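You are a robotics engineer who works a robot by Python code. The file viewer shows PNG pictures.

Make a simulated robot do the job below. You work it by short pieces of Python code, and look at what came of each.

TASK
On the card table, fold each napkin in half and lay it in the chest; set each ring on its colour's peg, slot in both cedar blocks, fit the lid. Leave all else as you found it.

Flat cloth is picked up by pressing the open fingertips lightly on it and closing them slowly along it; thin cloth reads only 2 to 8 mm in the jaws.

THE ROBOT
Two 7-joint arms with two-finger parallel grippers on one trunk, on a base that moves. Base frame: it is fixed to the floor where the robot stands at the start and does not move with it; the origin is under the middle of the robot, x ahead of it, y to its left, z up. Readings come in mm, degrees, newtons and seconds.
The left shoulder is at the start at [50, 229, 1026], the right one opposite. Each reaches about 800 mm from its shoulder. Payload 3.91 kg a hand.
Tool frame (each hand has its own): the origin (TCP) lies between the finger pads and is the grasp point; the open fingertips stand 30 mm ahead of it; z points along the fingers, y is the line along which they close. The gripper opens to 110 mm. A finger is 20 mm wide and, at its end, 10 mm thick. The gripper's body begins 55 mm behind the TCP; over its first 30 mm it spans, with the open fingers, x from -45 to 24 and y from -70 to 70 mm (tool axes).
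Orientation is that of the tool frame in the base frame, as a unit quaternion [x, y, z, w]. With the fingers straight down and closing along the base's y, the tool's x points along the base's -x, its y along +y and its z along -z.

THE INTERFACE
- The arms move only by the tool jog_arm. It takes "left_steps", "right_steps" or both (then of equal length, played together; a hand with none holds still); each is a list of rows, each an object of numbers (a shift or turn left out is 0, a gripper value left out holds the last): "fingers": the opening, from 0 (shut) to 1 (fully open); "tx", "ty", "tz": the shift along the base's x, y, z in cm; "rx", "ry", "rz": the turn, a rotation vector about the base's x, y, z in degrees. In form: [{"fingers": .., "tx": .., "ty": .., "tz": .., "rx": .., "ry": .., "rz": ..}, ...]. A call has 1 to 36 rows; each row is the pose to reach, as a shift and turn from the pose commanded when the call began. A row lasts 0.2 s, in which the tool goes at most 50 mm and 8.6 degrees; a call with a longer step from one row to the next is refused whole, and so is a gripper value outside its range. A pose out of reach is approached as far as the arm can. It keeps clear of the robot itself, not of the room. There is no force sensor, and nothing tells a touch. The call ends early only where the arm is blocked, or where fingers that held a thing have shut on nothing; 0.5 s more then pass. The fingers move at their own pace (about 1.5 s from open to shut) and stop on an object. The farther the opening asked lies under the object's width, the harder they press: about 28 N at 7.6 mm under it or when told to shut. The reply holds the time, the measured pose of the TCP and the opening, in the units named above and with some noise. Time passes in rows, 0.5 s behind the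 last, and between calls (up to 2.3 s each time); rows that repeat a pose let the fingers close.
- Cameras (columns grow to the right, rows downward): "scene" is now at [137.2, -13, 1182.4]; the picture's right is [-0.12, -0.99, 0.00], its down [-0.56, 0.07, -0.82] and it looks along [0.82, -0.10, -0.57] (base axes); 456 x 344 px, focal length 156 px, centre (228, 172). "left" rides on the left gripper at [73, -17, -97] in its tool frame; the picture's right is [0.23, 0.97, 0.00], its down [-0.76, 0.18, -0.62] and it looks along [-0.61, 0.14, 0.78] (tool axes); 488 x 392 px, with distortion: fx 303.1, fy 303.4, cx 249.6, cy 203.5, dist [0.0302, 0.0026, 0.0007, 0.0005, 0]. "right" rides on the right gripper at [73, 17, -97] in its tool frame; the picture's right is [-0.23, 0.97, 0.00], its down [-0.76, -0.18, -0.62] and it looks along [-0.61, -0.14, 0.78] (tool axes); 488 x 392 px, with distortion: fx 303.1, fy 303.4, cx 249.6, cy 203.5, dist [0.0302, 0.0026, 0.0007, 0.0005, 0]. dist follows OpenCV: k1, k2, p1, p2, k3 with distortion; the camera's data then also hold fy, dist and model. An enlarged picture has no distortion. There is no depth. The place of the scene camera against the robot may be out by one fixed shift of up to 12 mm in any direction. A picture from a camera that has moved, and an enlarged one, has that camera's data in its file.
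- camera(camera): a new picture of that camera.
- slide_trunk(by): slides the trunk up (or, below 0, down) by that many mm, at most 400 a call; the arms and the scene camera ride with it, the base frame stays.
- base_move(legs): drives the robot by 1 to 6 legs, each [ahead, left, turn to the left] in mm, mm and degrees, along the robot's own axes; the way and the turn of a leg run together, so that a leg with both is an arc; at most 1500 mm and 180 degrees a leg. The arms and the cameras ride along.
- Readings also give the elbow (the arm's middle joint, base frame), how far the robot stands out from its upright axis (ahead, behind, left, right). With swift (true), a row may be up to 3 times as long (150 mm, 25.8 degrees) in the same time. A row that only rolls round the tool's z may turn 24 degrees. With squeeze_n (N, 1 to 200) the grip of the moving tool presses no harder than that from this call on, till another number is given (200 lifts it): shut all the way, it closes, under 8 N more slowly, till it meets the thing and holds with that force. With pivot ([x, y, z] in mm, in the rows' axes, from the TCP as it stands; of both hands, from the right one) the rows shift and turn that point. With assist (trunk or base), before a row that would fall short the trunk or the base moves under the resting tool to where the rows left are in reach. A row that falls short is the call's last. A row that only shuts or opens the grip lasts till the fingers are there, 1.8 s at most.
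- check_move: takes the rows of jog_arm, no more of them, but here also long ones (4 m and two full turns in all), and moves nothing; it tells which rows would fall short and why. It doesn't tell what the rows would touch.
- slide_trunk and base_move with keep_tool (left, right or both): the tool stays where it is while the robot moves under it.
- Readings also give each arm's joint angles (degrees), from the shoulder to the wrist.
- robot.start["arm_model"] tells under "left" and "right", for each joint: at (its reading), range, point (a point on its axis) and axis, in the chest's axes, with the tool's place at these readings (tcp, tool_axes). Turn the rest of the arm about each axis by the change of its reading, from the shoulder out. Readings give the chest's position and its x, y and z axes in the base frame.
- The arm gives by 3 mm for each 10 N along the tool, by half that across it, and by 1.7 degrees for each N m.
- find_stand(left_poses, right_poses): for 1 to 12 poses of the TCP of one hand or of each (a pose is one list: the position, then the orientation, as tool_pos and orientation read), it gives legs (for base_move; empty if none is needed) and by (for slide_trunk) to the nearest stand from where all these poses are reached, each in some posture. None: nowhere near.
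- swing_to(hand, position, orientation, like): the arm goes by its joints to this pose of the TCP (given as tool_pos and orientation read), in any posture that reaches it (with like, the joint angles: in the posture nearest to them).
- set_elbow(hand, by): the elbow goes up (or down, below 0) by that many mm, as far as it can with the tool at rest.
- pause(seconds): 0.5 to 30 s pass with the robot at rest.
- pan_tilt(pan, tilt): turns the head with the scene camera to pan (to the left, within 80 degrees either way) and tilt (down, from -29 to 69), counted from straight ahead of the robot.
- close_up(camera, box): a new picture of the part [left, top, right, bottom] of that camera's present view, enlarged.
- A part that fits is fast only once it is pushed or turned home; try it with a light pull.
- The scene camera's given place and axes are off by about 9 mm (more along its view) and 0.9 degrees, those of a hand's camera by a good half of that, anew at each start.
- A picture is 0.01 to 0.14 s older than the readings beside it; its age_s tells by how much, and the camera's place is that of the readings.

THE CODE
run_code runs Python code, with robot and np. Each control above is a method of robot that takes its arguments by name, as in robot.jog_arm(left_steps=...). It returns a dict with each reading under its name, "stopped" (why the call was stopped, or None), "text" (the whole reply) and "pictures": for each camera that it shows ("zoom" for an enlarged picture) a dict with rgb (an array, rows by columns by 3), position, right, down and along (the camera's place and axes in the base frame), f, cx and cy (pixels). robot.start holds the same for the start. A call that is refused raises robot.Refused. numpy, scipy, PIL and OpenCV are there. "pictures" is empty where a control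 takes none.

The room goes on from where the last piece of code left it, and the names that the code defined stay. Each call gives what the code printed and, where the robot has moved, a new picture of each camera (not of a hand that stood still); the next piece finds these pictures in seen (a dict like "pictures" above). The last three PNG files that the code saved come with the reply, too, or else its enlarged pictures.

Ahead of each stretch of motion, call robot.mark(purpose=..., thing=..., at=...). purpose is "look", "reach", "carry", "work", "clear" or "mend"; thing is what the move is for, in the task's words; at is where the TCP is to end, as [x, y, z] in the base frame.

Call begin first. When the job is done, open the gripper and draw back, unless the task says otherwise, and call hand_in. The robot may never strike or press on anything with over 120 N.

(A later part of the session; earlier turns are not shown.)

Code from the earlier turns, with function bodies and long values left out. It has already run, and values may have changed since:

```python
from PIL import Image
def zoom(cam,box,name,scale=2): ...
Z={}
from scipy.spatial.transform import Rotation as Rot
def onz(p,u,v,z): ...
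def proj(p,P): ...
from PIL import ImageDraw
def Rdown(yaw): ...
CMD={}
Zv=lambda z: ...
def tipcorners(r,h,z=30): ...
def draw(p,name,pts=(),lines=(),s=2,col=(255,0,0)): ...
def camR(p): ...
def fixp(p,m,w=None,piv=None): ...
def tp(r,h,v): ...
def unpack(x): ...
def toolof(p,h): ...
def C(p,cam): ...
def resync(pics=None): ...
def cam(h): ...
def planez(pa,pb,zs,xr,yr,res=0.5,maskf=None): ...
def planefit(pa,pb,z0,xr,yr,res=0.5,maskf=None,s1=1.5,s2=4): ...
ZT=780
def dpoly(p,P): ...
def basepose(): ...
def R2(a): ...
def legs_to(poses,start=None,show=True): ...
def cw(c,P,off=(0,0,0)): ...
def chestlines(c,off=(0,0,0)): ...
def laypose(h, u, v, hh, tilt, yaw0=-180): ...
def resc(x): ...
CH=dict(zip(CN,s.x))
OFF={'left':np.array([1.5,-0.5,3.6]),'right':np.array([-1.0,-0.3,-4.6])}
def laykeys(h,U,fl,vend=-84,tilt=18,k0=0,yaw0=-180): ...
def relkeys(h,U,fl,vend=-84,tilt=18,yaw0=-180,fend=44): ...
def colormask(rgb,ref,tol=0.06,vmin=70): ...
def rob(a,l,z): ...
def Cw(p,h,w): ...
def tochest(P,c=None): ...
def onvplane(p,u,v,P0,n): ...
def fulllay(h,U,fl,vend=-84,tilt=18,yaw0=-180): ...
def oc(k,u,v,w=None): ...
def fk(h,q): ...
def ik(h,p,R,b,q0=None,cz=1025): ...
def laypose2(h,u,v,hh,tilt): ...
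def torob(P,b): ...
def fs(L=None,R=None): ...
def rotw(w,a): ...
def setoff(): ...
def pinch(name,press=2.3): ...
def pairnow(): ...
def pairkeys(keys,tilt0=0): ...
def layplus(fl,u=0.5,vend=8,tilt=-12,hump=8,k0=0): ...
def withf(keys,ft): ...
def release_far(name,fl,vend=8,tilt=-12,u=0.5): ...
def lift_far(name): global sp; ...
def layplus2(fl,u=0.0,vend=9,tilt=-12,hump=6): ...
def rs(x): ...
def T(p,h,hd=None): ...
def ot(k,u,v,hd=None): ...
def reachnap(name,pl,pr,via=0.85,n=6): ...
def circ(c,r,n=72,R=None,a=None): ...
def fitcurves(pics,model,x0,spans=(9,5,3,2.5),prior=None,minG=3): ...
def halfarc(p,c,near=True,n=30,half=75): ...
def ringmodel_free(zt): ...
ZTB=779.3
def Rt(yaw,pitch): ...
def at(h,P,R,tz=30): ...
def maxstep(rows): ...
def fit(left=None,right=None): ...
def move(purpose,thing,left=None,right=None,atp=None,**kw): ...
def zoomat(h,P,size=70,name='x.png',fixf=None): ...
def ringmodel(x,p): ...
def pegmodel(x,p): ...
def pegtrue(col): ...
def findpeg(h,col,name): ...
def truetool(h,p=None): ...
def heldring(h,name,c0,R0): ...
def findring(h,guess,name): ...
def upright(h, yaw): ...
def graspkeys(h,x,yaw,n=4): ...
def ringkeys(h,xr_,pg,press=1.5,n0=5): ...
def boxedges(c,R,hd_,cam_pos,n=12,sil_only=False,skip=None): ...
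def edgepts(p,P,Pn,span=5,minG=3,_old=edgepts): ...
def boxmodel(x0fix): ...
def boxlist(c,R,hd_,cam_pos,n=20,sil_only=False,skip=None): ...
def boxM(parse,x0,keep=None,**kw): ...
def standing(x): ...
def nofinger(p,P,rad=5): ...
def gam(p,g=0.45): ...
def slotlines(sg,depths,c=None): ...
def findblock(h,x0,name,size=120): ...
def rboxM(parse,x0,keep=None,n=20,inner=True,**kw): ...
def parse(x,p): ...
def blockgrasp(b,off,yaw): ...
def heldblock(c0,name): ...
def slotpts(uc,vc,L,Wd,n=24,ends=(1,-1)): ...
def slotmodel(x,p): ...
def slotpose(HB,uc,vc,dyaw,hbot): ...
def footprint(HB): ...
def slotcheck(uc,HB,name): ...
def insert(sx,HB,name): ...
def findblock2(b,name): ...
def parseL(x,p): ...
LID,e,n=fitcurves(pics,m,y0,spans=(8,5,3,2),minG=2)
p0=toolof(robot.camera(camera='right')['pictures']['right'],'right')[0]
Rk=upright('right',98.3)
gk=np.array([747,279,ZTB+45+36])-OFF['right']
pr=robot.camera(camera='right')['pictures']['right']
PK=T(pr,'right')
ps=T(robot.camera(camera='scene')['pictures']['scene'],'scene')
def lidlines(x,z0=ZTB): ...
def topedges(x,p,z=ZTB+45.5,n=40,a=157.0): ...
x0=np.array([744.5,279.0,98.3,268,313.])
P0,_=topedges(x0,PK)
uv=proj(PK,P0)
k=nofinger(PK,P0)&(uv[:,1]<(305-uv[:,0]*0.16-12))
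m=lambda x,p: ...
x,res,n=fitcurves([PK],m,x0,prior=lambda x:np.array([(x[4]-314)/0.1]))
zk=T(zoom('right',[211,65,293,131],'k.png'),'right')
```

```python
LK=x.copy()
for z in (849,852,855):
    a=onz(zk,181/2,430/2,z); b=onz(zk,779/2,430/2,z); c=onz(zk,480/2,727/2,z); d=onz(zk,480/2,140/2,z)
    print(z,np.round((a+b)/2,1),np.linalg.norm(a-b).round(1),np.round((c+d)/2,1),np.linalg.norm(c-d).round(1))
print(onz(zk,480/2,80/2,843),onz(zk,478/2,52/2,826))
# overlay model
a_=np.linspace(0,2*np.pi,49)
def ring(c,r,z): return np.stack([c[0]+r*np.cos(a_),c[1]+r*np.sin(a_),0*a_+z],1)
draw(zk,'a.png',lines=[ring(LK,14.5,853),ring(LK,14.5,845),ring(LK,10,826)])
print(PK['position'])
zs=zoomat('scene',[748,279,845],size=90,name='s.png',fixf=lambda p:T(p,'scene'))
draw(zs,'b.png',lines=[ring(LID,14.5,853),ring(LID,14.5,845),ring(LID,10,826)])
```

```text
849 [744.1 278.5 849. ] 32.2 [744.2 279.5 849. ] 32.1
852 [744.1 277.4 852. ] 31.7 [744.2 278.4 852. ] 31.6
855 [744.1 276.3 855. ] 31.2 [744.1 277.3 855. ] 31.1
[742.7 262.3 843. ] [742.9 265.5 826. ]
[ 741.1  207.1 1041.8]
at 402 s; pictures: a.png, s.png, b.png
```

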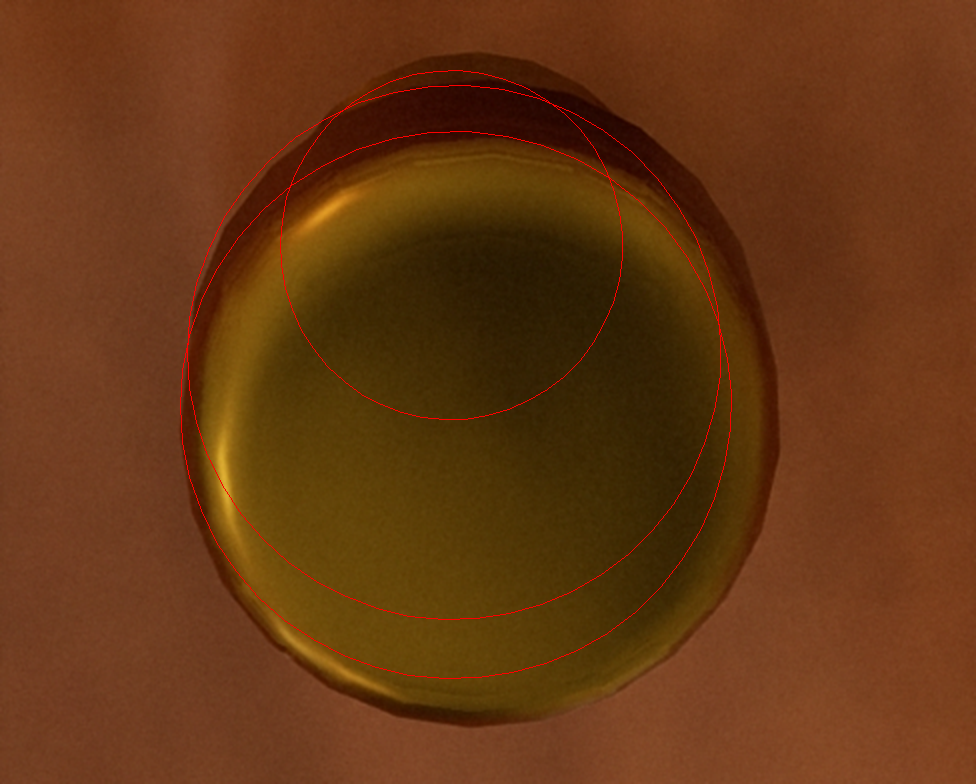

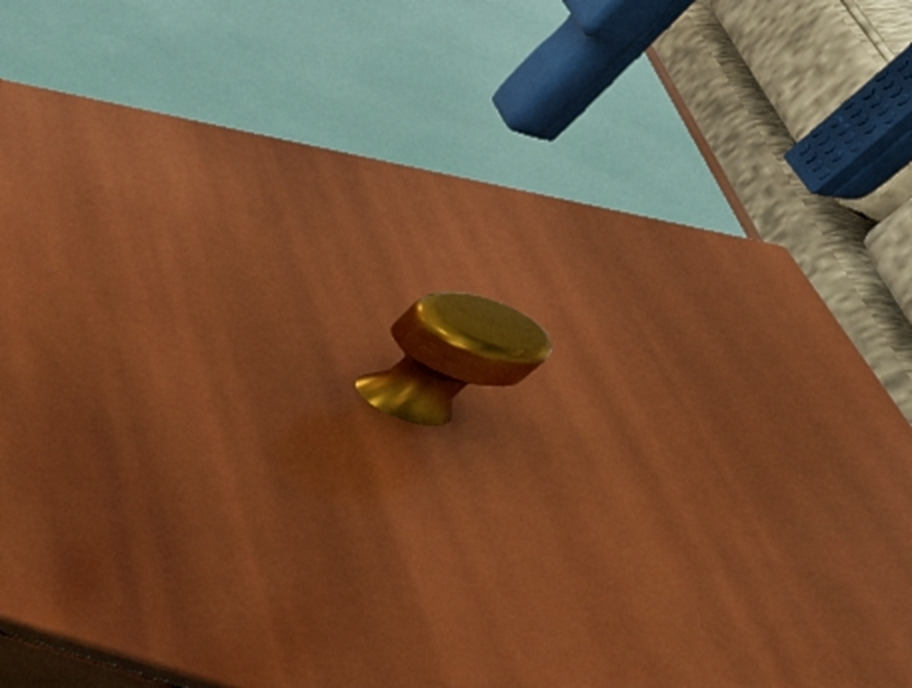

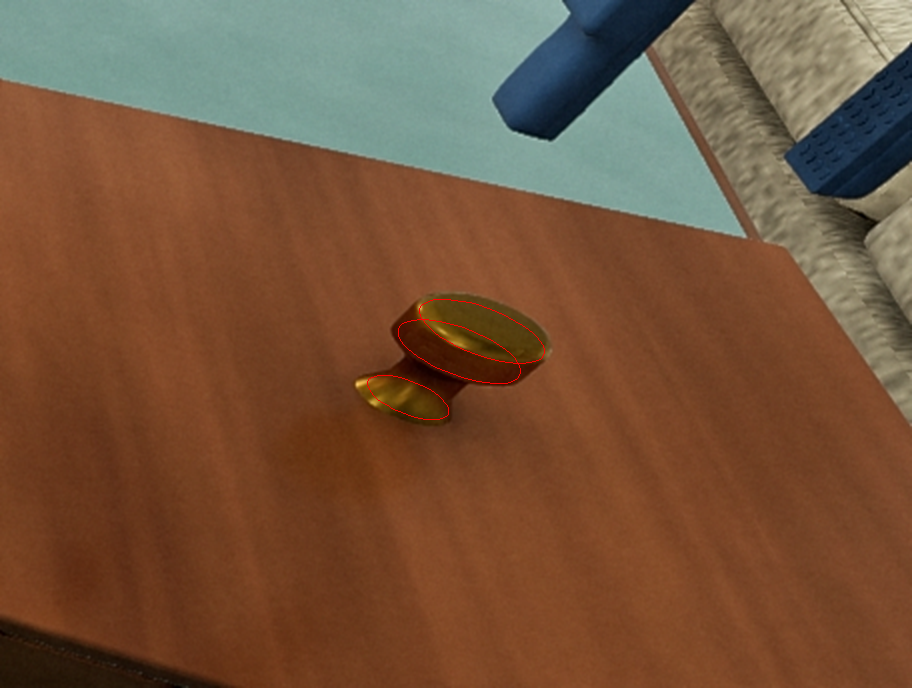

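```python
Rk=upright('right',98.0)
gk=np.array([744.3,277.3,861.5])-OFF['right']
print(gk)
r=move('reach','lid',right=[(2,gk+Zv(42),Rk,50),(5,gk,Rk,46)],atp=gk)
pr=robot.camera(camera='right')['pictures']['right']; print(truetool('right',pr))
P1=T(pr,'right')
draw(P1,'a.png',lines=[ring([744.1,277.3],15.8,853),ring([744.1,277.3],15.8,845)]+lidlines([745.3,276.2,98.0,314,273.2,45.5])[1:])
zs=zoomat('scene',[748,279,845],size=90,name='s.png',fixf=lambda p:T(p,'scene'))
```

```text
[745. 278. 866.]
check: every row is in reach
left [1340.2  792.   975.6] yaw -145.3 z [-0.002, -0.001, -1.0] w 57.4 J [112, 54, -91, 111, 109, -102, -32] elb [1441.0, 1068.1, 1099.0]
right [744.2 278.8 865.5] yaw 97.9 z [0.002, -0.004, -1.0] w 45.8 J [108, 67, -111, 63, -82, 88, 22] elb [613.1, 550.1, 1059.0]
t 403.4 base [924.1, 991.2, -55.2] chest [923.3, 991.0, 1023.5] out [570.0, 300.0, 530.0, 630.0] stopped None
(array([744.2, 277.4, 861. ]), Rotation.from_matrix(array([[ 0.1, -1. ,  0. ],
                            [-1. , -0.1, -0. ],
                            [ 0. , -0. , -1. ]])))
at 403 s; pictures: scene, right, a.png, s.png
```

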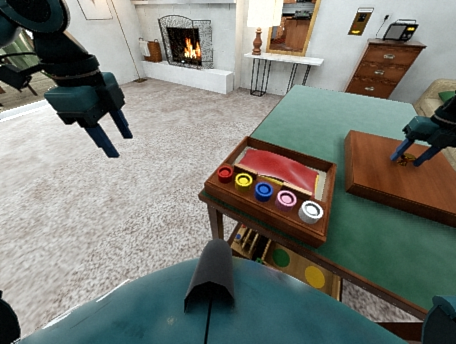

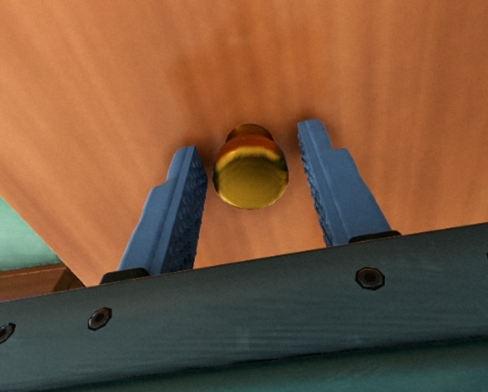

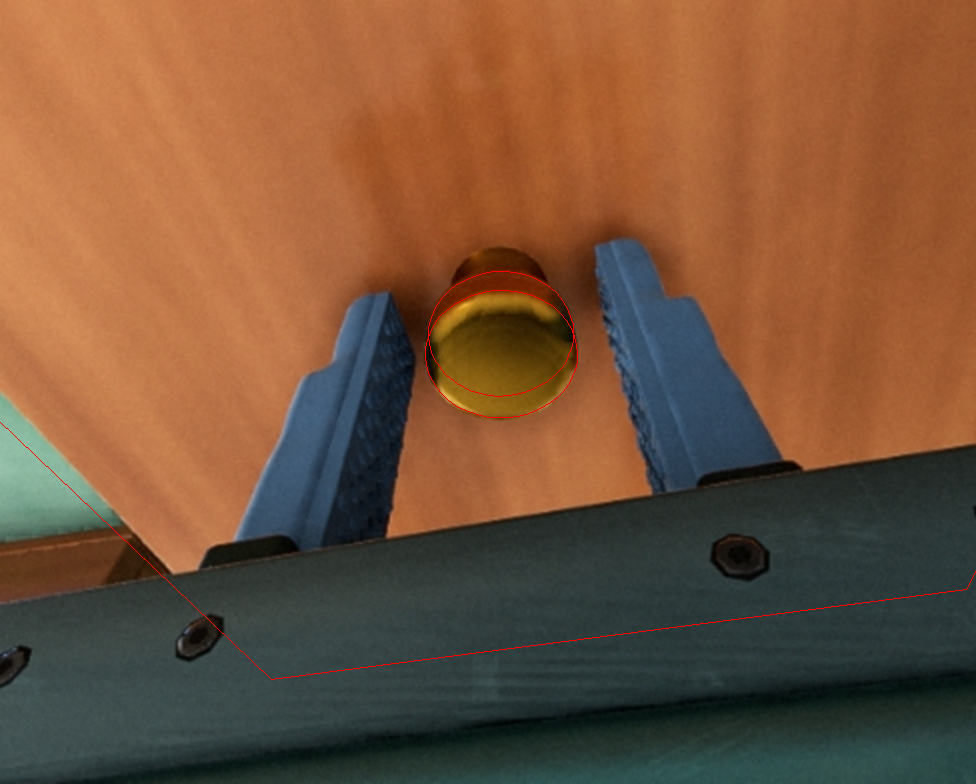

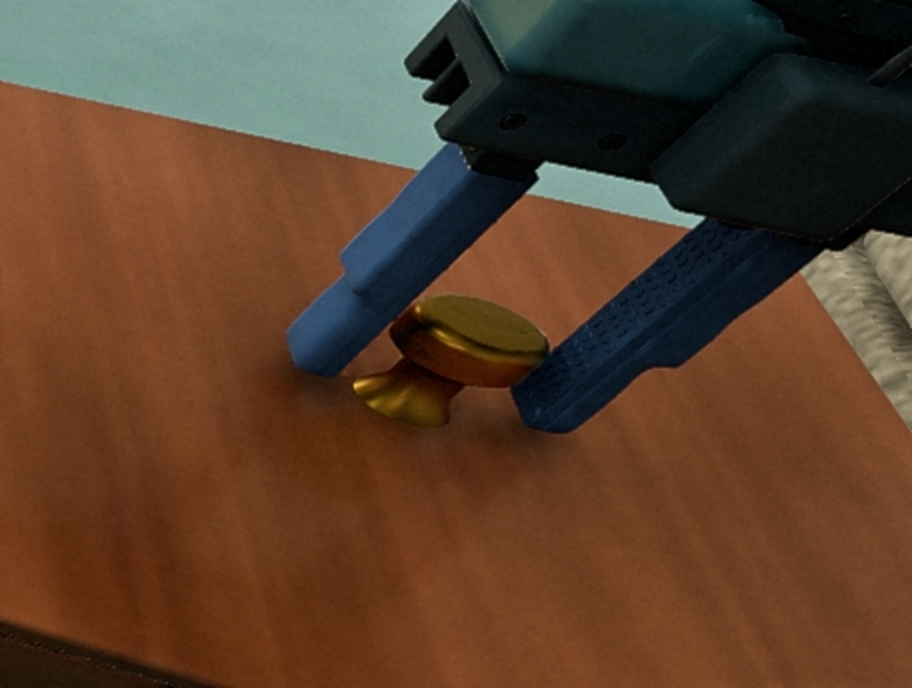

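```python
robot.mark(purpose='reach',thing='lid',at=[float(v) for v in gk])
r=move('reach','lid',right=[(1,gk,Rk,15)],atp=gk,squeeze_n=200)
pr=robot.camera(camera='right')['pictures']['right']; tg=truetool('right',pr); print(tg[0],tg[1].as_euler('zyx',degrees=True))
P2=T(pr,'right'); S2=T(robot.close_up(camera='scene',box=[330,110,456,230])['pictures']['zoom'],'scene')
w=r['right_grip_width']
if 26<w<34:
    r=move('carry','lid',right=[(1,gk+Zv(6),Rk,None),(2,gk+Zv(24),Rk,None),(5,gk+Zv(100),Rk,None)],atp=gk+Zv(100))
    pr=robot.camera(camera='right')['pictures']['right']; tg2=truetool('right',pr); print(tg2[0],tg2[1].as_euler('zyx',degrees=True))
    P3=T(pr,'right')
```

```text
check: every row is in reach
left [1340.2  792.1  975.6] yaw -145.3 z [-0.002, -0.001, -1.0] w 57.4 J [112, 54, -91, 111, 109, -102, -32] elb [1441.0, 1068.1, 1099.0]
right [744.2 278.8 865.5] yaw 97.9 z [0.003, -0.005, -1.0] w 31.3 J [108, 67, -111, 63, -82, 88, 22] elb [613.1, 550.1, 1059.0]
t 403.9 base [924.1, 991.2, -55.2] chest [923.2, 991.0, 1023.5] out [570.0, 300.0, 530.0, 630.0] stopped None
[744.2 277.5 861. ] [ 82.2   0.2 179.9]
check: every row is in reach
left [1340.2  791.7  975.6] yaw -145.3 z [0.0, 0.0, -1.0] w 57.4 J [112, 54, -91, 111, 109, -102, -32] elb [1441.0, 1068.1, 1099.0]
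right [743.5 278.6 966.2] yaw 97.9 z [0.003, -0.003, -1.0] w 31.2 J [117, 63, -107, 56, -84, 102, 19] elb [625.8, 549.2, 1090.1]
t 405.3 base [924.1, 991.2, -55.2] chest [923.2, 990.7, 1023.5] out [570.0, 300.0, 530.0, 630.0] stopped None
[743.6 277.3 961.5] [ 82.1   0.1 179.9]
at 405 s; pictures: scene, right, 471_zoom.png
```

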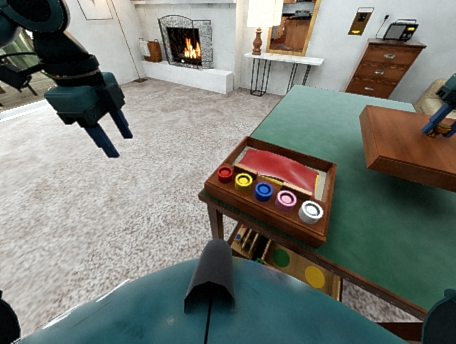

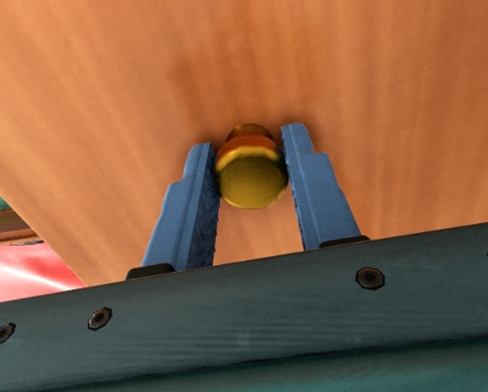

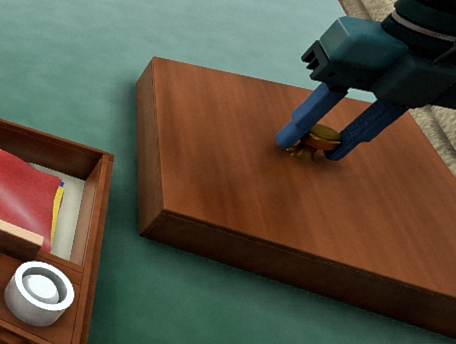

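```python
def side(a,b,name):
    im=Image.fromarray(np.concatenate([a['rgb'],b['rgb']],1)); im=im.resize((im.width*2,im.height*2),Image.LANCZOS); im.save(name)
side(P2,P3,'a.png')
S3=T(robot.close_up(camera='scene',box=[330,90,456,210])['pictures']['zoom'],'scene')
L3=LID.copy(); 
draw(S3,'b.png',lines=lidlines(L3,ZTB+100.5))
draw(S2,'c.png',lines=lidlines(L3,ZTB))
```

```text
at 405 s; pictures: a.png, b.png, c.png
```

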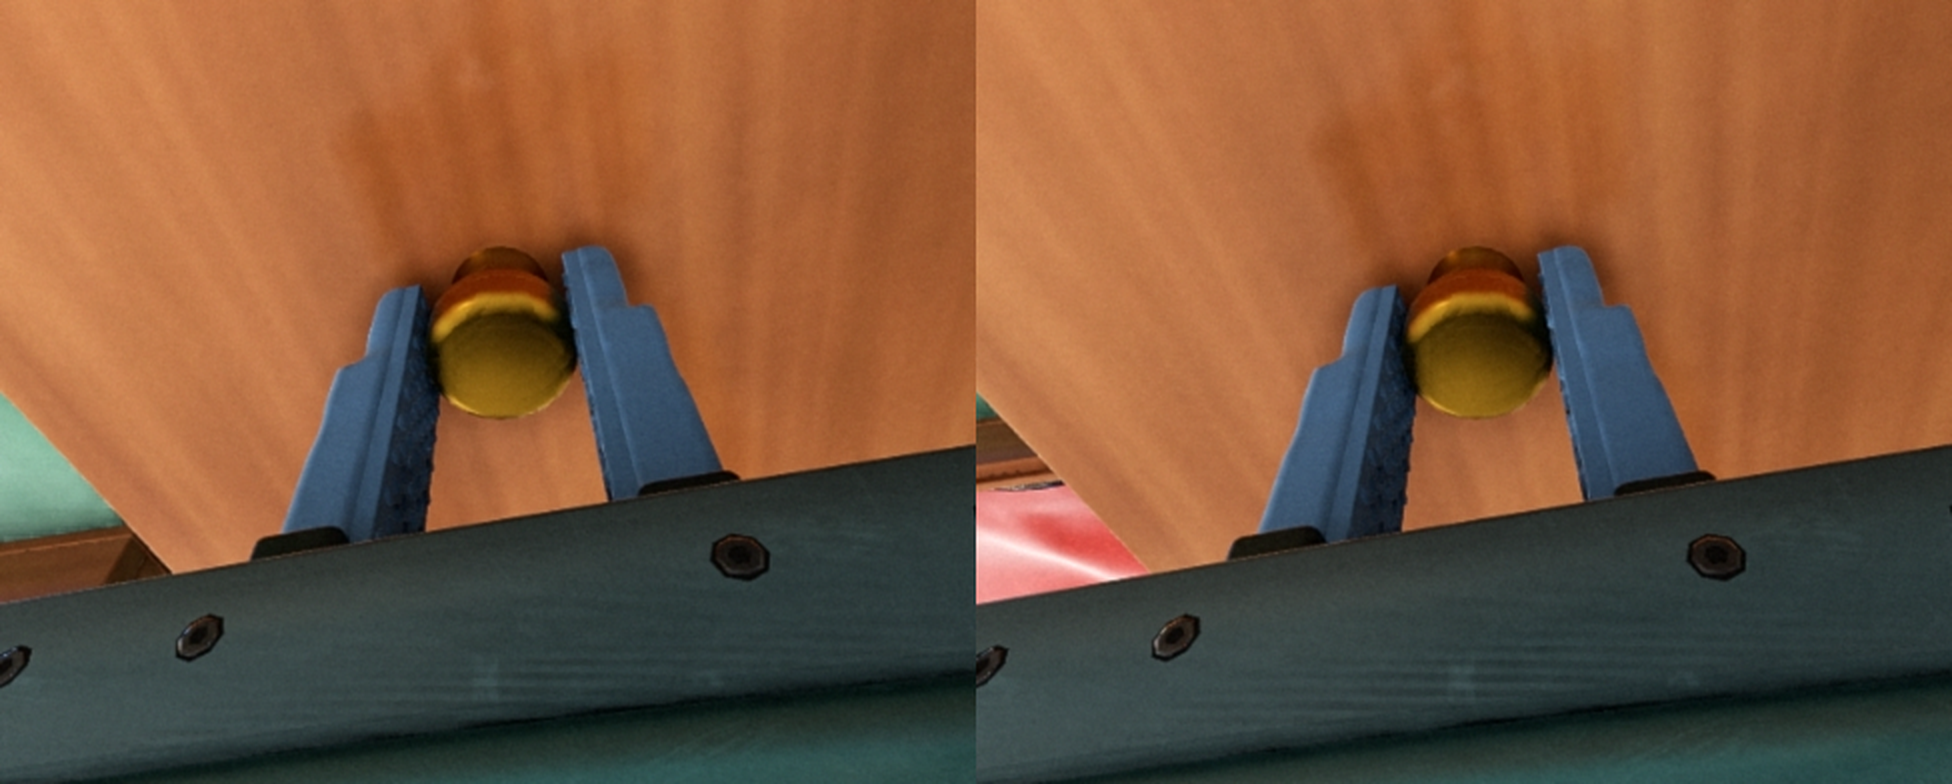

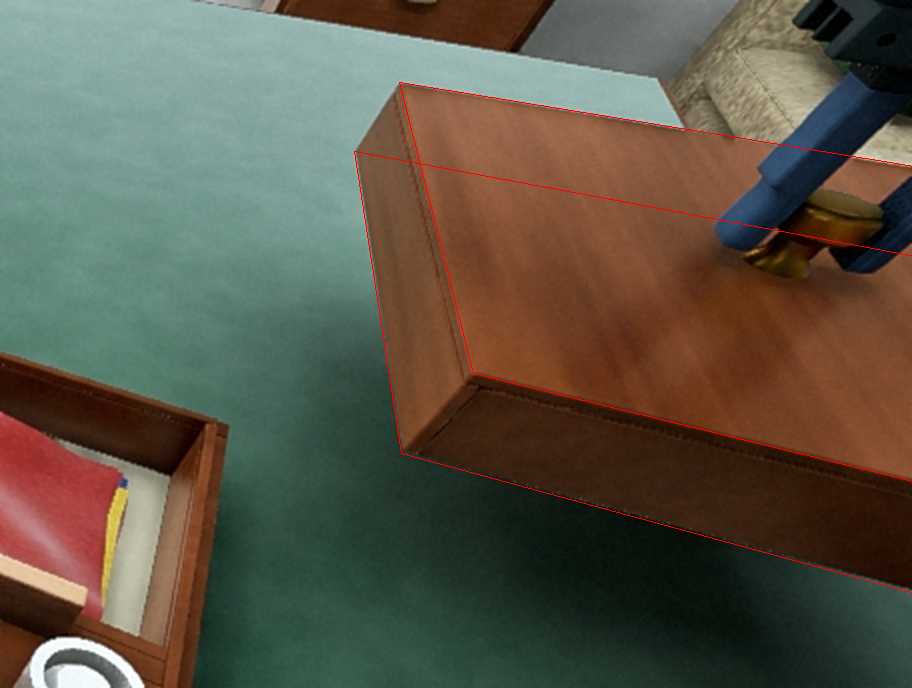

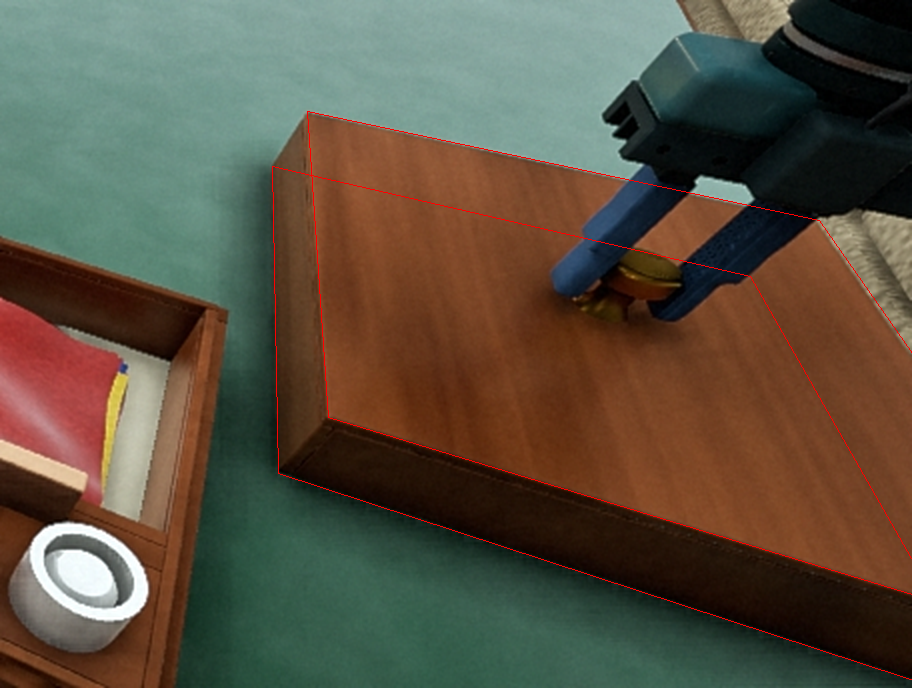

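```python
p0=CMD['right'][0].copy(); y0=98.0; y1=184.7
seatT=np.array([CH['cx'],CH['cy'],861.0-ZTB+ZT+CH['hs']])   # true TCP when seated
seat=seatT-OFF['right']; print(seat,p0)
hov=seat+Zv(88-45.5)
N=16; keys=[]
for i in range(1,N+1):
    s=i/N; e=0.5-0.5*np.cos(np.pi*s); e=0.75*e+0.25*s
    p=p0+(hov-p0)*e; p[2]=p0[2]+(hov[2]-p0[2])*np.clip((s-0.75)/0.25,0,1)
    keys.append((i,p,upright('right',y0+(y1-y0)*min(1,e*1.02)),None))
r=move('carry','lid',right=keys,atp=seat)
pr=robot.camera(camera='right')['pictures']['right']; tg3=truetool('right',pr); print(tg3[0],tg3[1].as_euler('zyx',degrees=True))
P4=T(pr,'right')
```

```text
[1059.1  548.2  911.7] [745. 278. 966.]
check: every row is in reach
left [1340.3  791.8  975.7] yaw -145.3 z [-0.002, -0.001, -1.0] w 57.4 J [113, 54, -91, 111, 109, -102, -32] elb [1441.1, 1067.1, 1097.9]
right [1058.4  549.2  954. ] yaw -175.2 z [0.008, 0.0, -1.0] w 31.2 J [114, 37, -99, 102, -70, 92, 3] elb [757.9, 526.0, 1125.2]
t 408.9 base [924.1, 991.2, -55.2] chest [923.2, 990.6, 1022.6] out [520.0, 300.0, 530.0, 460.0] stopped None
[1059.2  547.7  949.6] [  -4.7    0.4 -179.9]
at 409 s; pictures: scene, right
```

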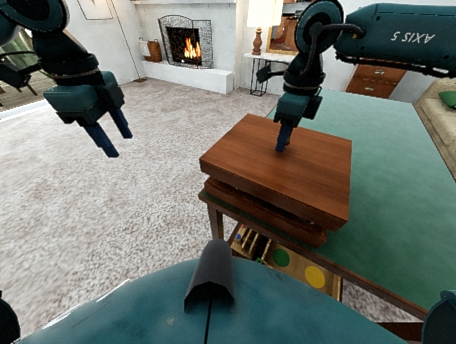

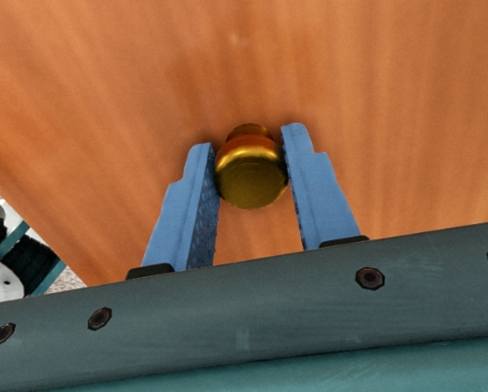

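```python
def lidL6(x,dims=(314,271.4,45.5)):
    R=Rot.from_euler('z',x[3],degrees=True)*Rot.from_euler('xy',x[4:6],degrees=True); a,b=dims[0]/2,dims[1]/2
    c=np.array(x[:3]); Ls=[]
    for z in (0,dims[2]): Ls.append(R.apply([[a,b,z],[-a,b,z],[-a,-b,z],[a,-b,z],[a,b,z]])+c)
    for sa,sb in((1,1),(-1,1),(1,-1),(-1,-1)): Ls.append(R.apply([[sa*a,sb*b,0],[sa*a,sb*b,dims[2]]])+c)
    return [np.concatenate([np.linspace(L[i],L[i+1],12) for i in range(len(L)-1)]) for L in Ls]
def chestL(c=CH):
    return lidL6([c['cx'],c['cy'],ZT,c['yaw'],0,0],(2*c['L'],2*c['W'],c['hs']))+lidL6([c['cx'],c['cy'],ZT+c['hs'],c['yaw'],0,0],(2*c['Ll'],2*c['Wl'],c['hl']-c['hs']))[1:]
def snap():
    d={}
    d['all']=T(robot.close_up(camera='scene',box=[185,105,365,255])['pictures']['zoom'],'scene')
    d['A']=T(robot.close_up(camera='scene',box=[180,150,256,207])['pictures']['zoom'],'scene')
    d['B']=T(robot.close_up(camera='scene',box=[280,195,356,252])['pictures']['zoom'],'scene')
    d['M']=T(robot.close_up(camera='scene',box=[230,175,306,232])['pictures']['zoom'],'scene')
    d['L']=T(robot.camera(camera='left')['pictures']['left'],'left')
    return d
H1=snap()
X0=np.array([1059.2,547.3,949.6-861+ZTB,4.9,0,0])
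draw(H1['all'],'a.png',lines=lidL6(X0)+chestL())
draw(H1['L'],'b.png',lines=lidL6(X0)+chestL())
draw(H1['B'],'c.png')
```

```text
at 409 s; pictures: a.png, b.png, c.png
```

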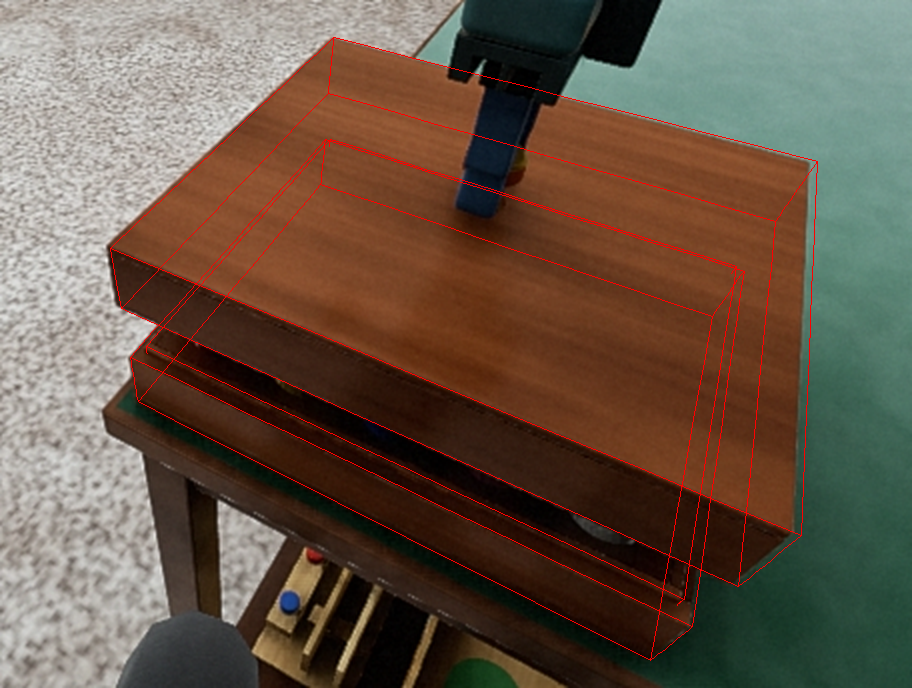

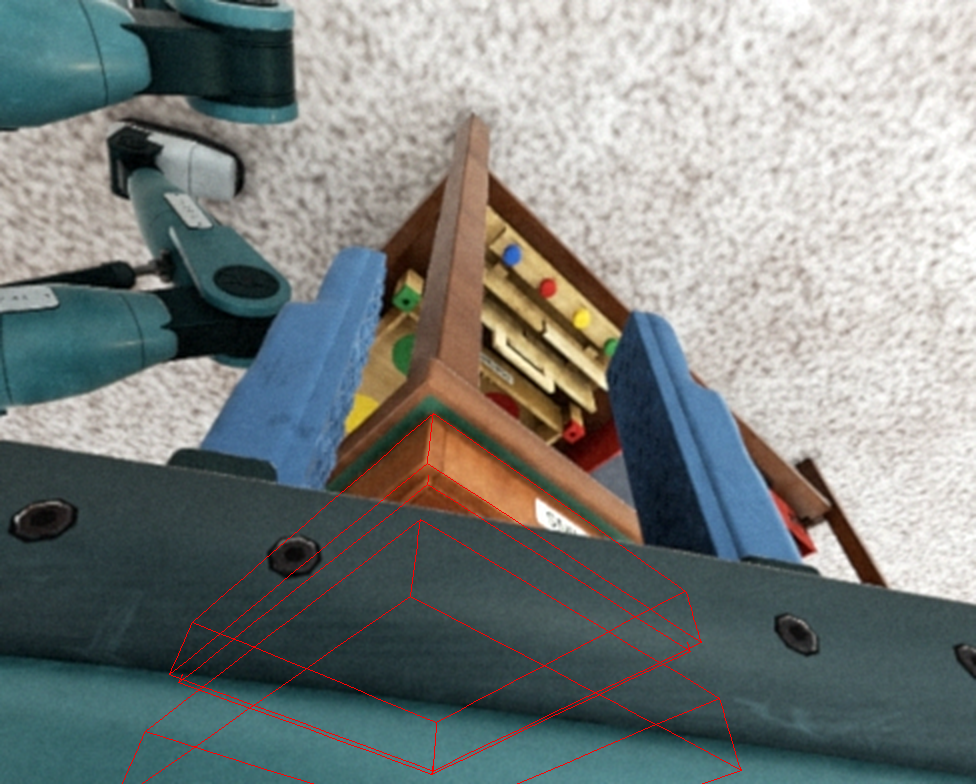

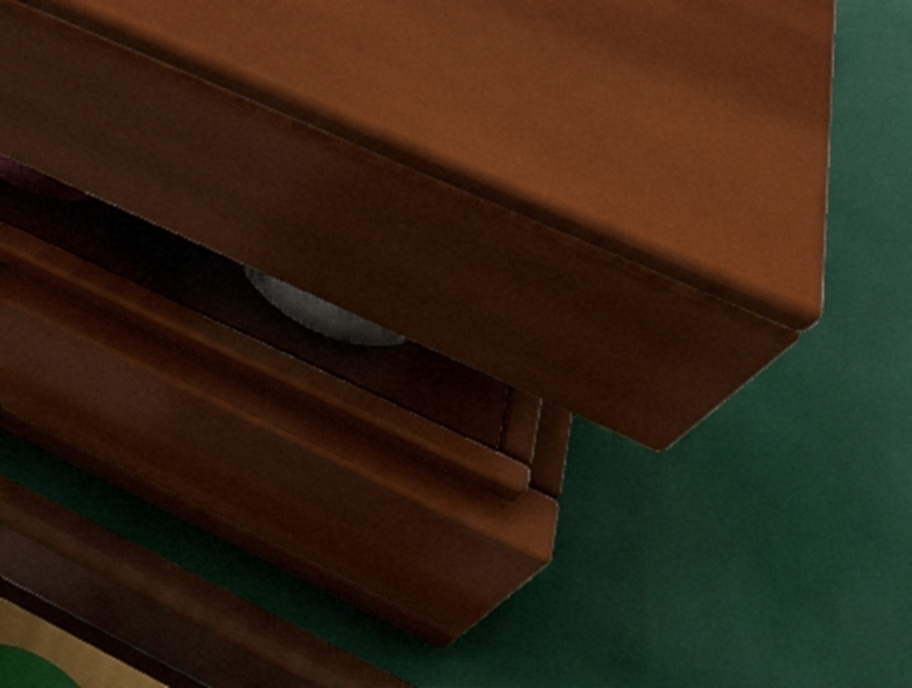

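```python
def tiles(X,extra=()):
    ps=T(robot.camera(camera='scene')['pictures']['scene'],'scene')
    R=Rot.from_euler('z',X[3],degrees=True); out={}
    for nm,(a,b,z) in {'A':(135,125,0),'B':(-140,125,0),'M':(0,135,0),'C':(120,-90,45),'D':(-130,-90,45),'E':(-157,30,45),'F':(157,30,45)}.items():
        u,v=proj(ps,R.apply([a,b,z])+X[:3])[0]; x0=int(np.clip(u-38,0,380)); y0=int(np.clip(v-28,0,287))
        out[nm]=T(robot.close_up(camera='scene',box=[x0,y0,x0+76,y0+57])['pictures']['zoom'],'scene')
    return out
H1t=tiles(X0)
def sheet(ps,name,fl,cols=3,g=0.6):
    ims=[]
    for p in ps:
        q=dict(p); q['rgb']=(255*(p['rgb']/255.)**g).astype(np.uint8)
        draw(q,'/tmp/_t.png',s=1,**fl(p)); ims.append(np.array(Image.open('/tmp/_t.png')))
    while len(ims)%cols: ims.append(0*ims[0])
    Image.fromarray(np.concatenate([np.concatenate(ims[i:i+cols],1) for i in range(0,len(ims),cols)],0)).save(name)
sheet(list(H1t.values()),'a.png',lambda p:dict(lines=lidL6(X0)+chestL()))
sheet(list(H1t.values()),'b.png',lambda p:dict())
```

```text
at 409 s; pictures: a.png, _t.png, b.png
```

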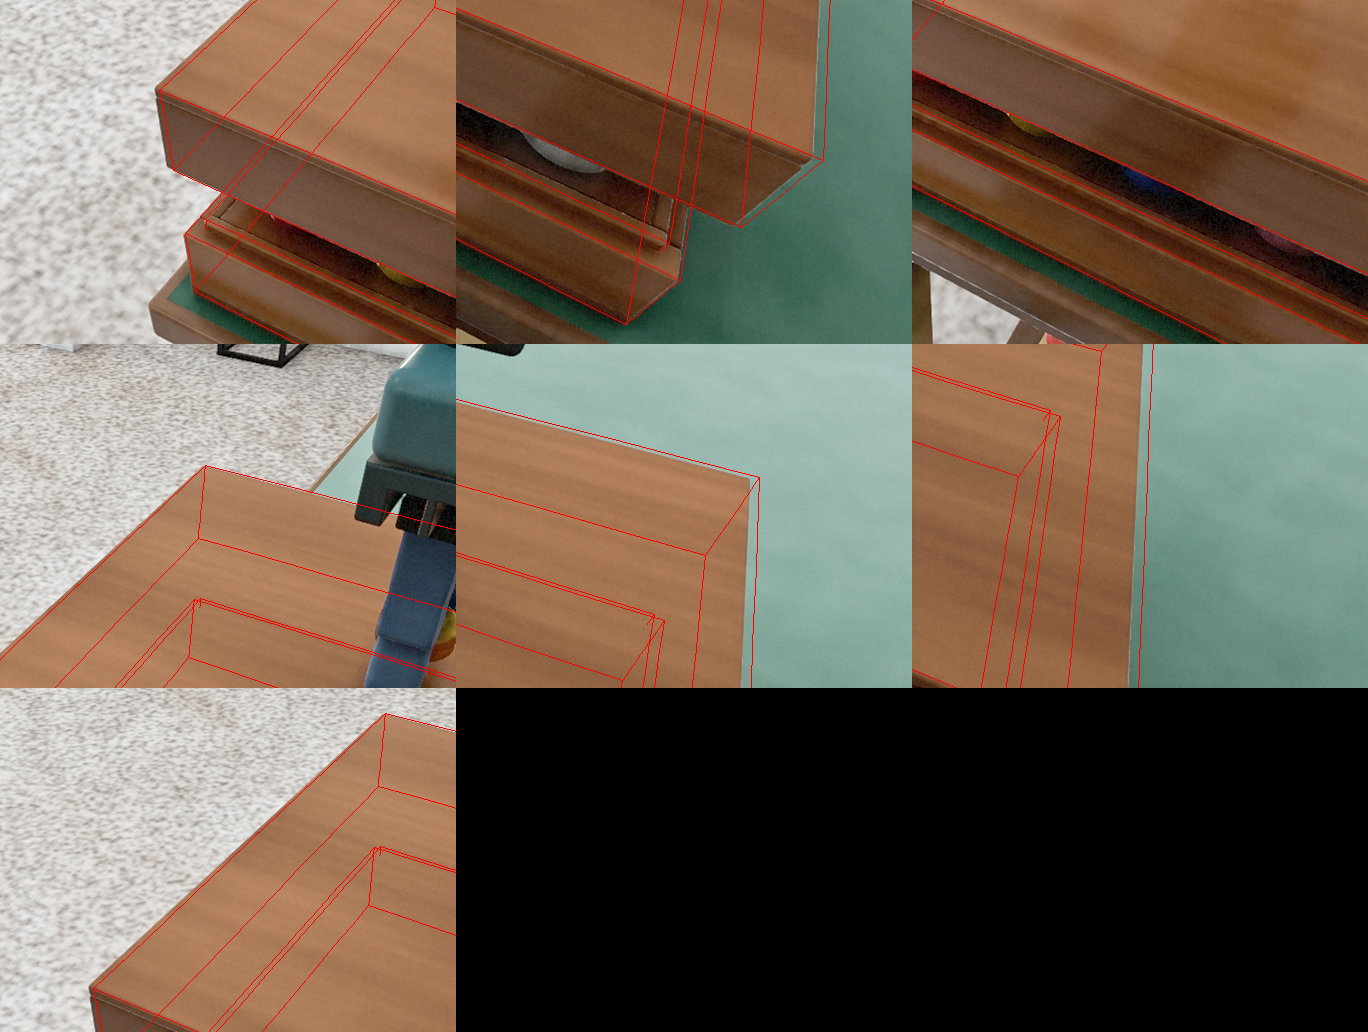

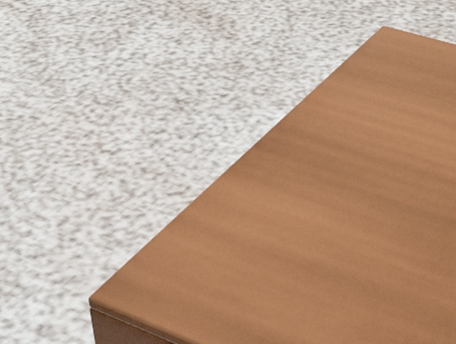

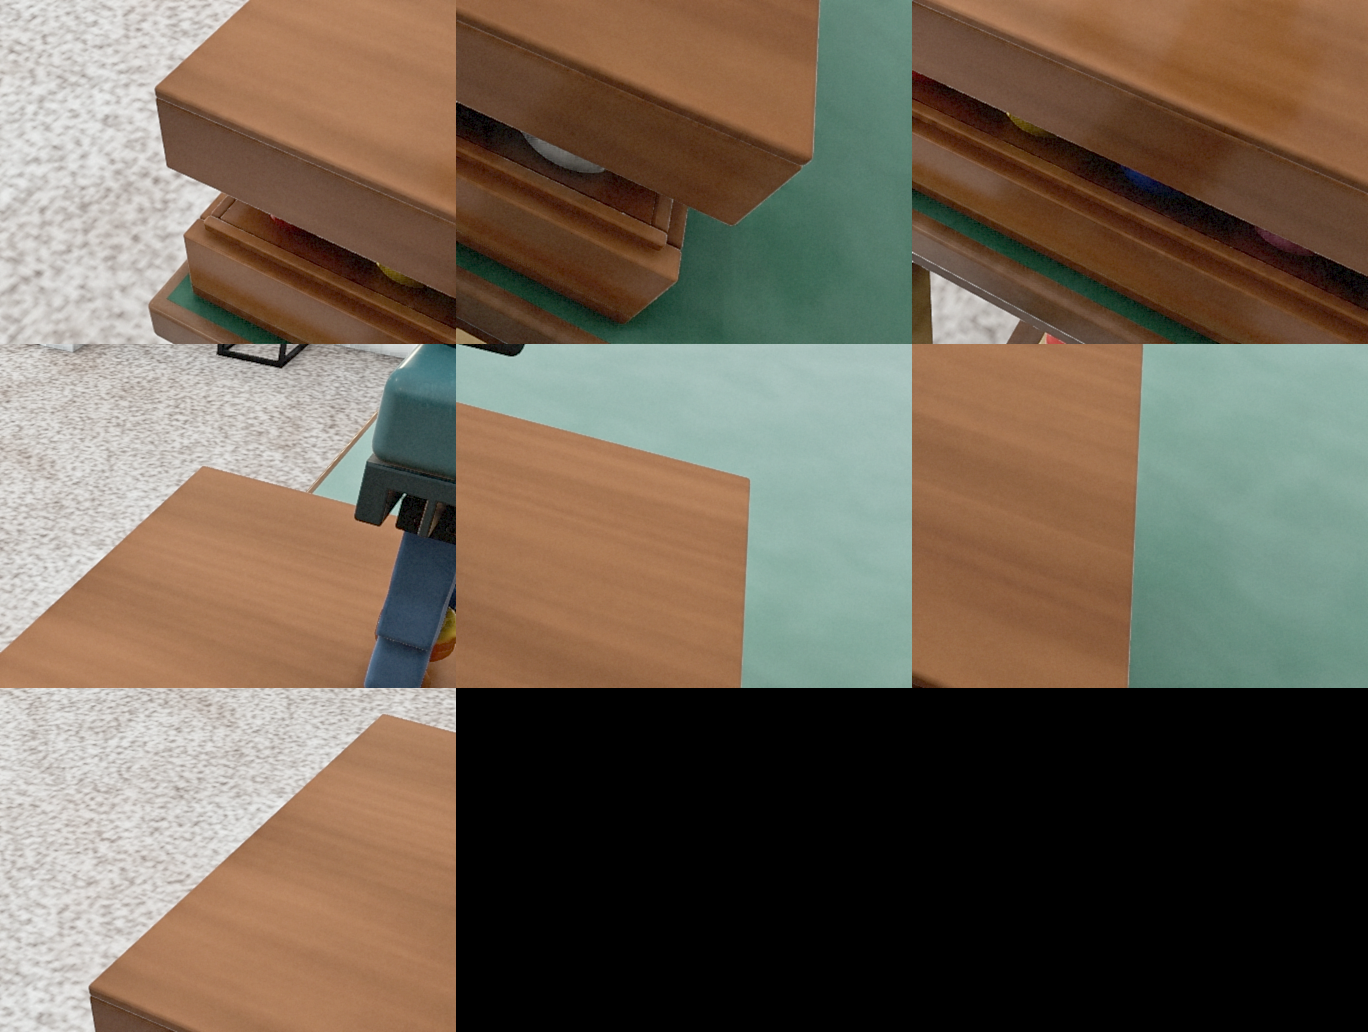

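```python
def parse6(x,p):
    R=Rot.from_euler('z',x[3],degrees=True)*Rot.from_euler('xy',x[4:6],degrees=True); hd=np.array(x[6:9])/2
    return np.array(x[:3])+R.apply([0,0,hd[2]]),R,hd,1.5
def keepL(p,P):
    uv=proj(p,P); Hh,Ww=p['rgb'].shape[:2]
    ok=(uv[:,0]>6)&(uv[:,0]<Ww-6)&(uv[:,1]>6)&(uv[:,1]<Hh-6)
    q=Rot.from_euler('z',-CH['yaw'],degrees=True).apply(P-[CH['cx'],CH['cy'],0])
    return ok&~((q[:,1]<-120)&(q[:,0]>-45)&(q[:,0]<75))
def fitlid(tl,X,sd=(0.02,0.02,0.3),spans=(12,7,4,3),dims=(314.0,271.4,45.5),pz=None):
    pics=[gam(p,0.6) for p in tl]; x0=np.r_[X[:6],dims]
    m=rboxM(parse6,x0,keep=keepL,n=70,inner=False)
    pri=lambda x:np.r_[(x[6:9]-dims)/np.array(sd)*0.3,[] if pz is None else [(x[2]-pz)*3]]
    x,res,n=fitcurves(pics,m,x0,spans=spans,prior=pri)
    return x,res,n,m,pics
np.set_printoptions(precision=2,suppress=True)
for sd in[(0.02,0.02,0.3),(0.02,3,3)]:
    x,res,n,m,pics=fitlid(list(H1t.values()),X0+[2.5,0.5,0,0,0,0],sd=sd); print(x,res,n)
XL1=x
import os
def sheet(ps,name,fl,cols=3,g=0.6):
    ims=[]
    for p in ps:
        im=Image.fromarray((255*(p['rgb']/255.)**g).astype(np.uint8)); d=ImageDraw.Draw(im); kw=fl(p)
        for L in kw.get('lines',()): d.line([tuple(v) for v in proj(p,np.array(L))],fill=(255,0,0))
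        if len(kw.get('pts',())):
            for u,v in proj(p,np.array(kw['pts'])): d.point((u,v),fill=(255,0,0)); d.point((u+1,v),fill=(255,0,0)); d.point((u,v+1),fill=(255,0,0)); d.point((u+1,v+1),fill=(255,0,0))
        ims.append(np.array(im))
    while len(ims)%cols: ims.append(0*ims[0])
    Image.fromarray(np.concatenate([np.concatenate(ims[i:i+cols],1) for i in range(0,len(ims),cols)],0)).save(name)
sheet(pics,'a.png',lambda p:dict(pts=m(x,p)[0]),g=1)
# chest, same pictures
def parseC(x,p):
    R=Rot.from_euler('z',x[3],degrees=True); hd=np.array([x[4],CH['W'],CH['hs']/2]); return np.array(x[:3])+[0,0,hd[2]],R,hd,1.5
def keepC(p,P):
    uv=proj(p,P); Hh,Ww=p['rgb'].shape[:2]
    ok=(uv[:,0]>6)&(uv[:,0]<Ww-6)&(uv[:,1]>6)&(uv[:,1]<Hh-6)
    q=Rot.from_euler('z',-CH['yaw'],degrees=True).apply(P-[CH['cx'],CH['cy'],0])
    return ok&(q[:,1]>108)
xc0=np.array([CH['cx'],CH['cy'],ZT,CH['yaw'],CH['L']]); mc=rboxM(parseC,xc0,keep=keepC,n=90,inner=False)
xc,res,n=fitcurves(pics[:3],mc,xc0,spans=(6,4,3),prior=lambda x:np.r_[(x[4]-157)*10,(x[2]-ZT)*3]); print(xc,res,n)
sheet(pics[:3],'b.png',lambda p:dict(pts=mc(xc,p)[0]),g=1)
```

```text
[1061.9   547.94  867.44    4.91    0.47   -0.26  314.    274.3    46.01] 0.09089641437061544 [61, 49, 40, 71, 62, 47, 86]
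[1061.9   547.94  867.43    4.91    0.47   -0.26  314.    274.31   46.02] 0.08869202566496079 [61, 49, 40, 71, 62, 47, 86]
[1059.49  547.24  780.01    3.98  159.04] 0.41939838763294757 [41, 46, 22]
at 409 s; pictures: a.png, b.png
```

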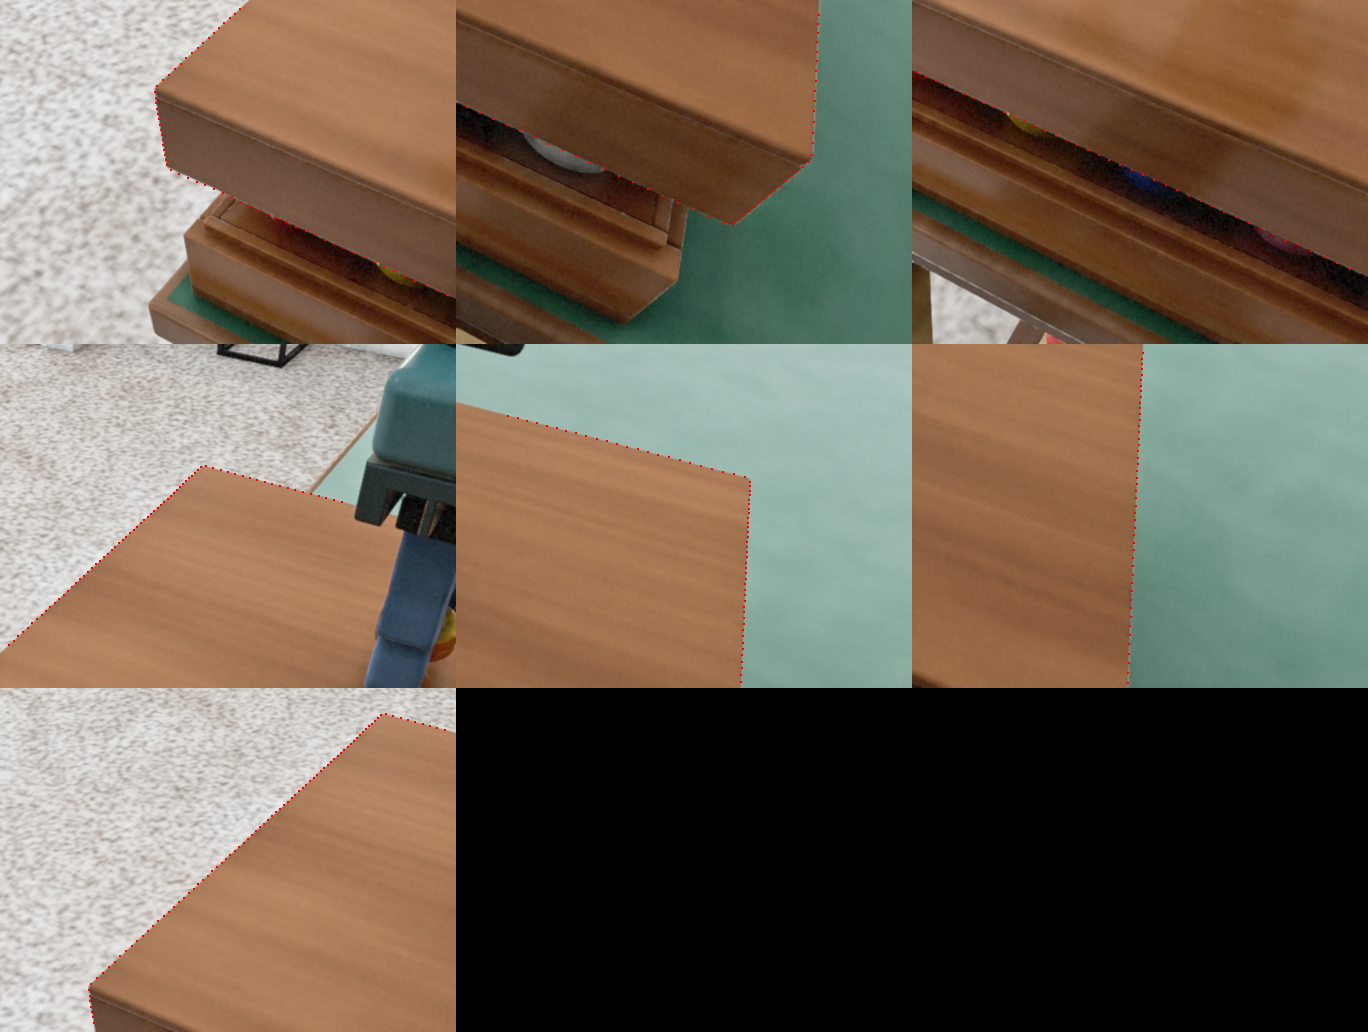

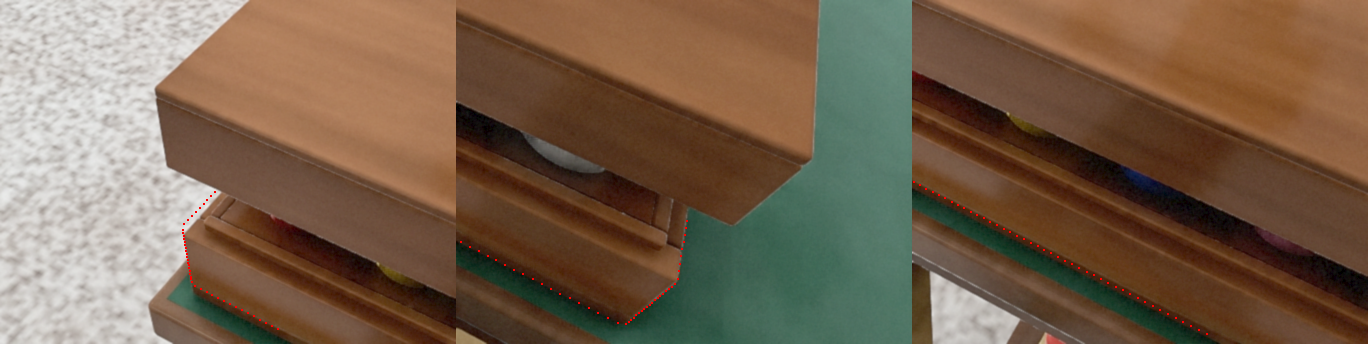

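```python
cur=H1t['A']['position']; print(cur)
def ispic(v): return isinstance(v,dict) and 'rgb' in v and 'position' in v
found=[]
for k,v in list(globals().items()):
    items=[(k,v)] if ispic(v) else ([(k+'[%r]'%a,b) for a,b in v.items()] if isinstance(v,dict) else ([(k+'[%d]'%i,b) for i,b in enumerate(v)] if isinstance(v,(list,tuple)) and len(v)<60 else []))
    for nm,p in items:
        if ispic(p) and np.linalg.norm(np.array(p['position'])-cur)<25 and not nm.startswith(('H1','pics')): found.append((nm,p)); print(nm,np.round(p['position'],1),round(p['f']),np.round(proj(p,cw(CH,[0,0,45]))[0]))
```

```text
[ 989.58  885.53 1160.1 ]
seen['scene'] [ 995.8  886.3 1158.6] 156 [277. 174.]
Z['s34a'] [1010.7  895.8 1161.8] 714 [365.  76.]
Z['s35a'] [1010.6  895.4 1161.6] 549 [211. 145.]
Z['s41a'] [ 995.3  887.  1159.5] 714 [348. 180.]
Z['s42a'] [ 995.7  886.5 1158.8] 510 [249. 129.]
Z['s43a'] [ 995.4  887.1 1159.5] 714 [121. 112.]
Z['s43b'] [ 995.4  887.1 1159.5] 538 [-162.  204.]
Z['s43c'] [ 995.4  887.1 1159.5] 1519 [-1053.   335.]
Z['s44a'] [ 995.7  886.5 1159.1] 449 [239. 127.]
S3 [ 989.5  885.4 1161.2] 449 [-64. 239.]
ps [ 989.5  885.7 1160.6] 156 [275. 173.]
zs [ 989.5  885.8 1161.3] 792 [-442.  249.]
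S2 [ 989.5  885.8 1161.3] 449 [-64. 181.]
at 409 s; pictures: none, as the robot has not moved
```

```python
pc=gam(T(Z['s44a'],'scene'),0.6); pc2=gam(T(Z['s42a'],'scene'),0.6)
def big(p,name,box,s=6,lines=(),pts=()):
    im=Image.fromarray(p['rgb']).crop(box); im=im.resize((im.width*s,im.height*s),Image.LANCZOS); d=ImageDraw.Draw(im)
    for L in lines: d.line([tuple(v) for v in (proj(p,np.array(L))-box[:2]+0.5)*s-0.5],fill=(255,0,0))
    if len(pts):
        for u,v in (proj(p,np.array(pts))-box[:2]+0.5)*s-0.5: d.ellipse([u-1.5,v-1.5,u+1.5,v+1.5],fill=(255,0,0))
    im.save(name)
big(pc,'a.png',(0,0,456,344),3,lines=chestL())
big(pc,'b.png',(0,0,456,344),3)
big(gam(S2,0.6),'c.png',(0,100,200,344),5,lines=chestL())
```

```text
at 409 s; pictures: a.png, b.png, c.png
```

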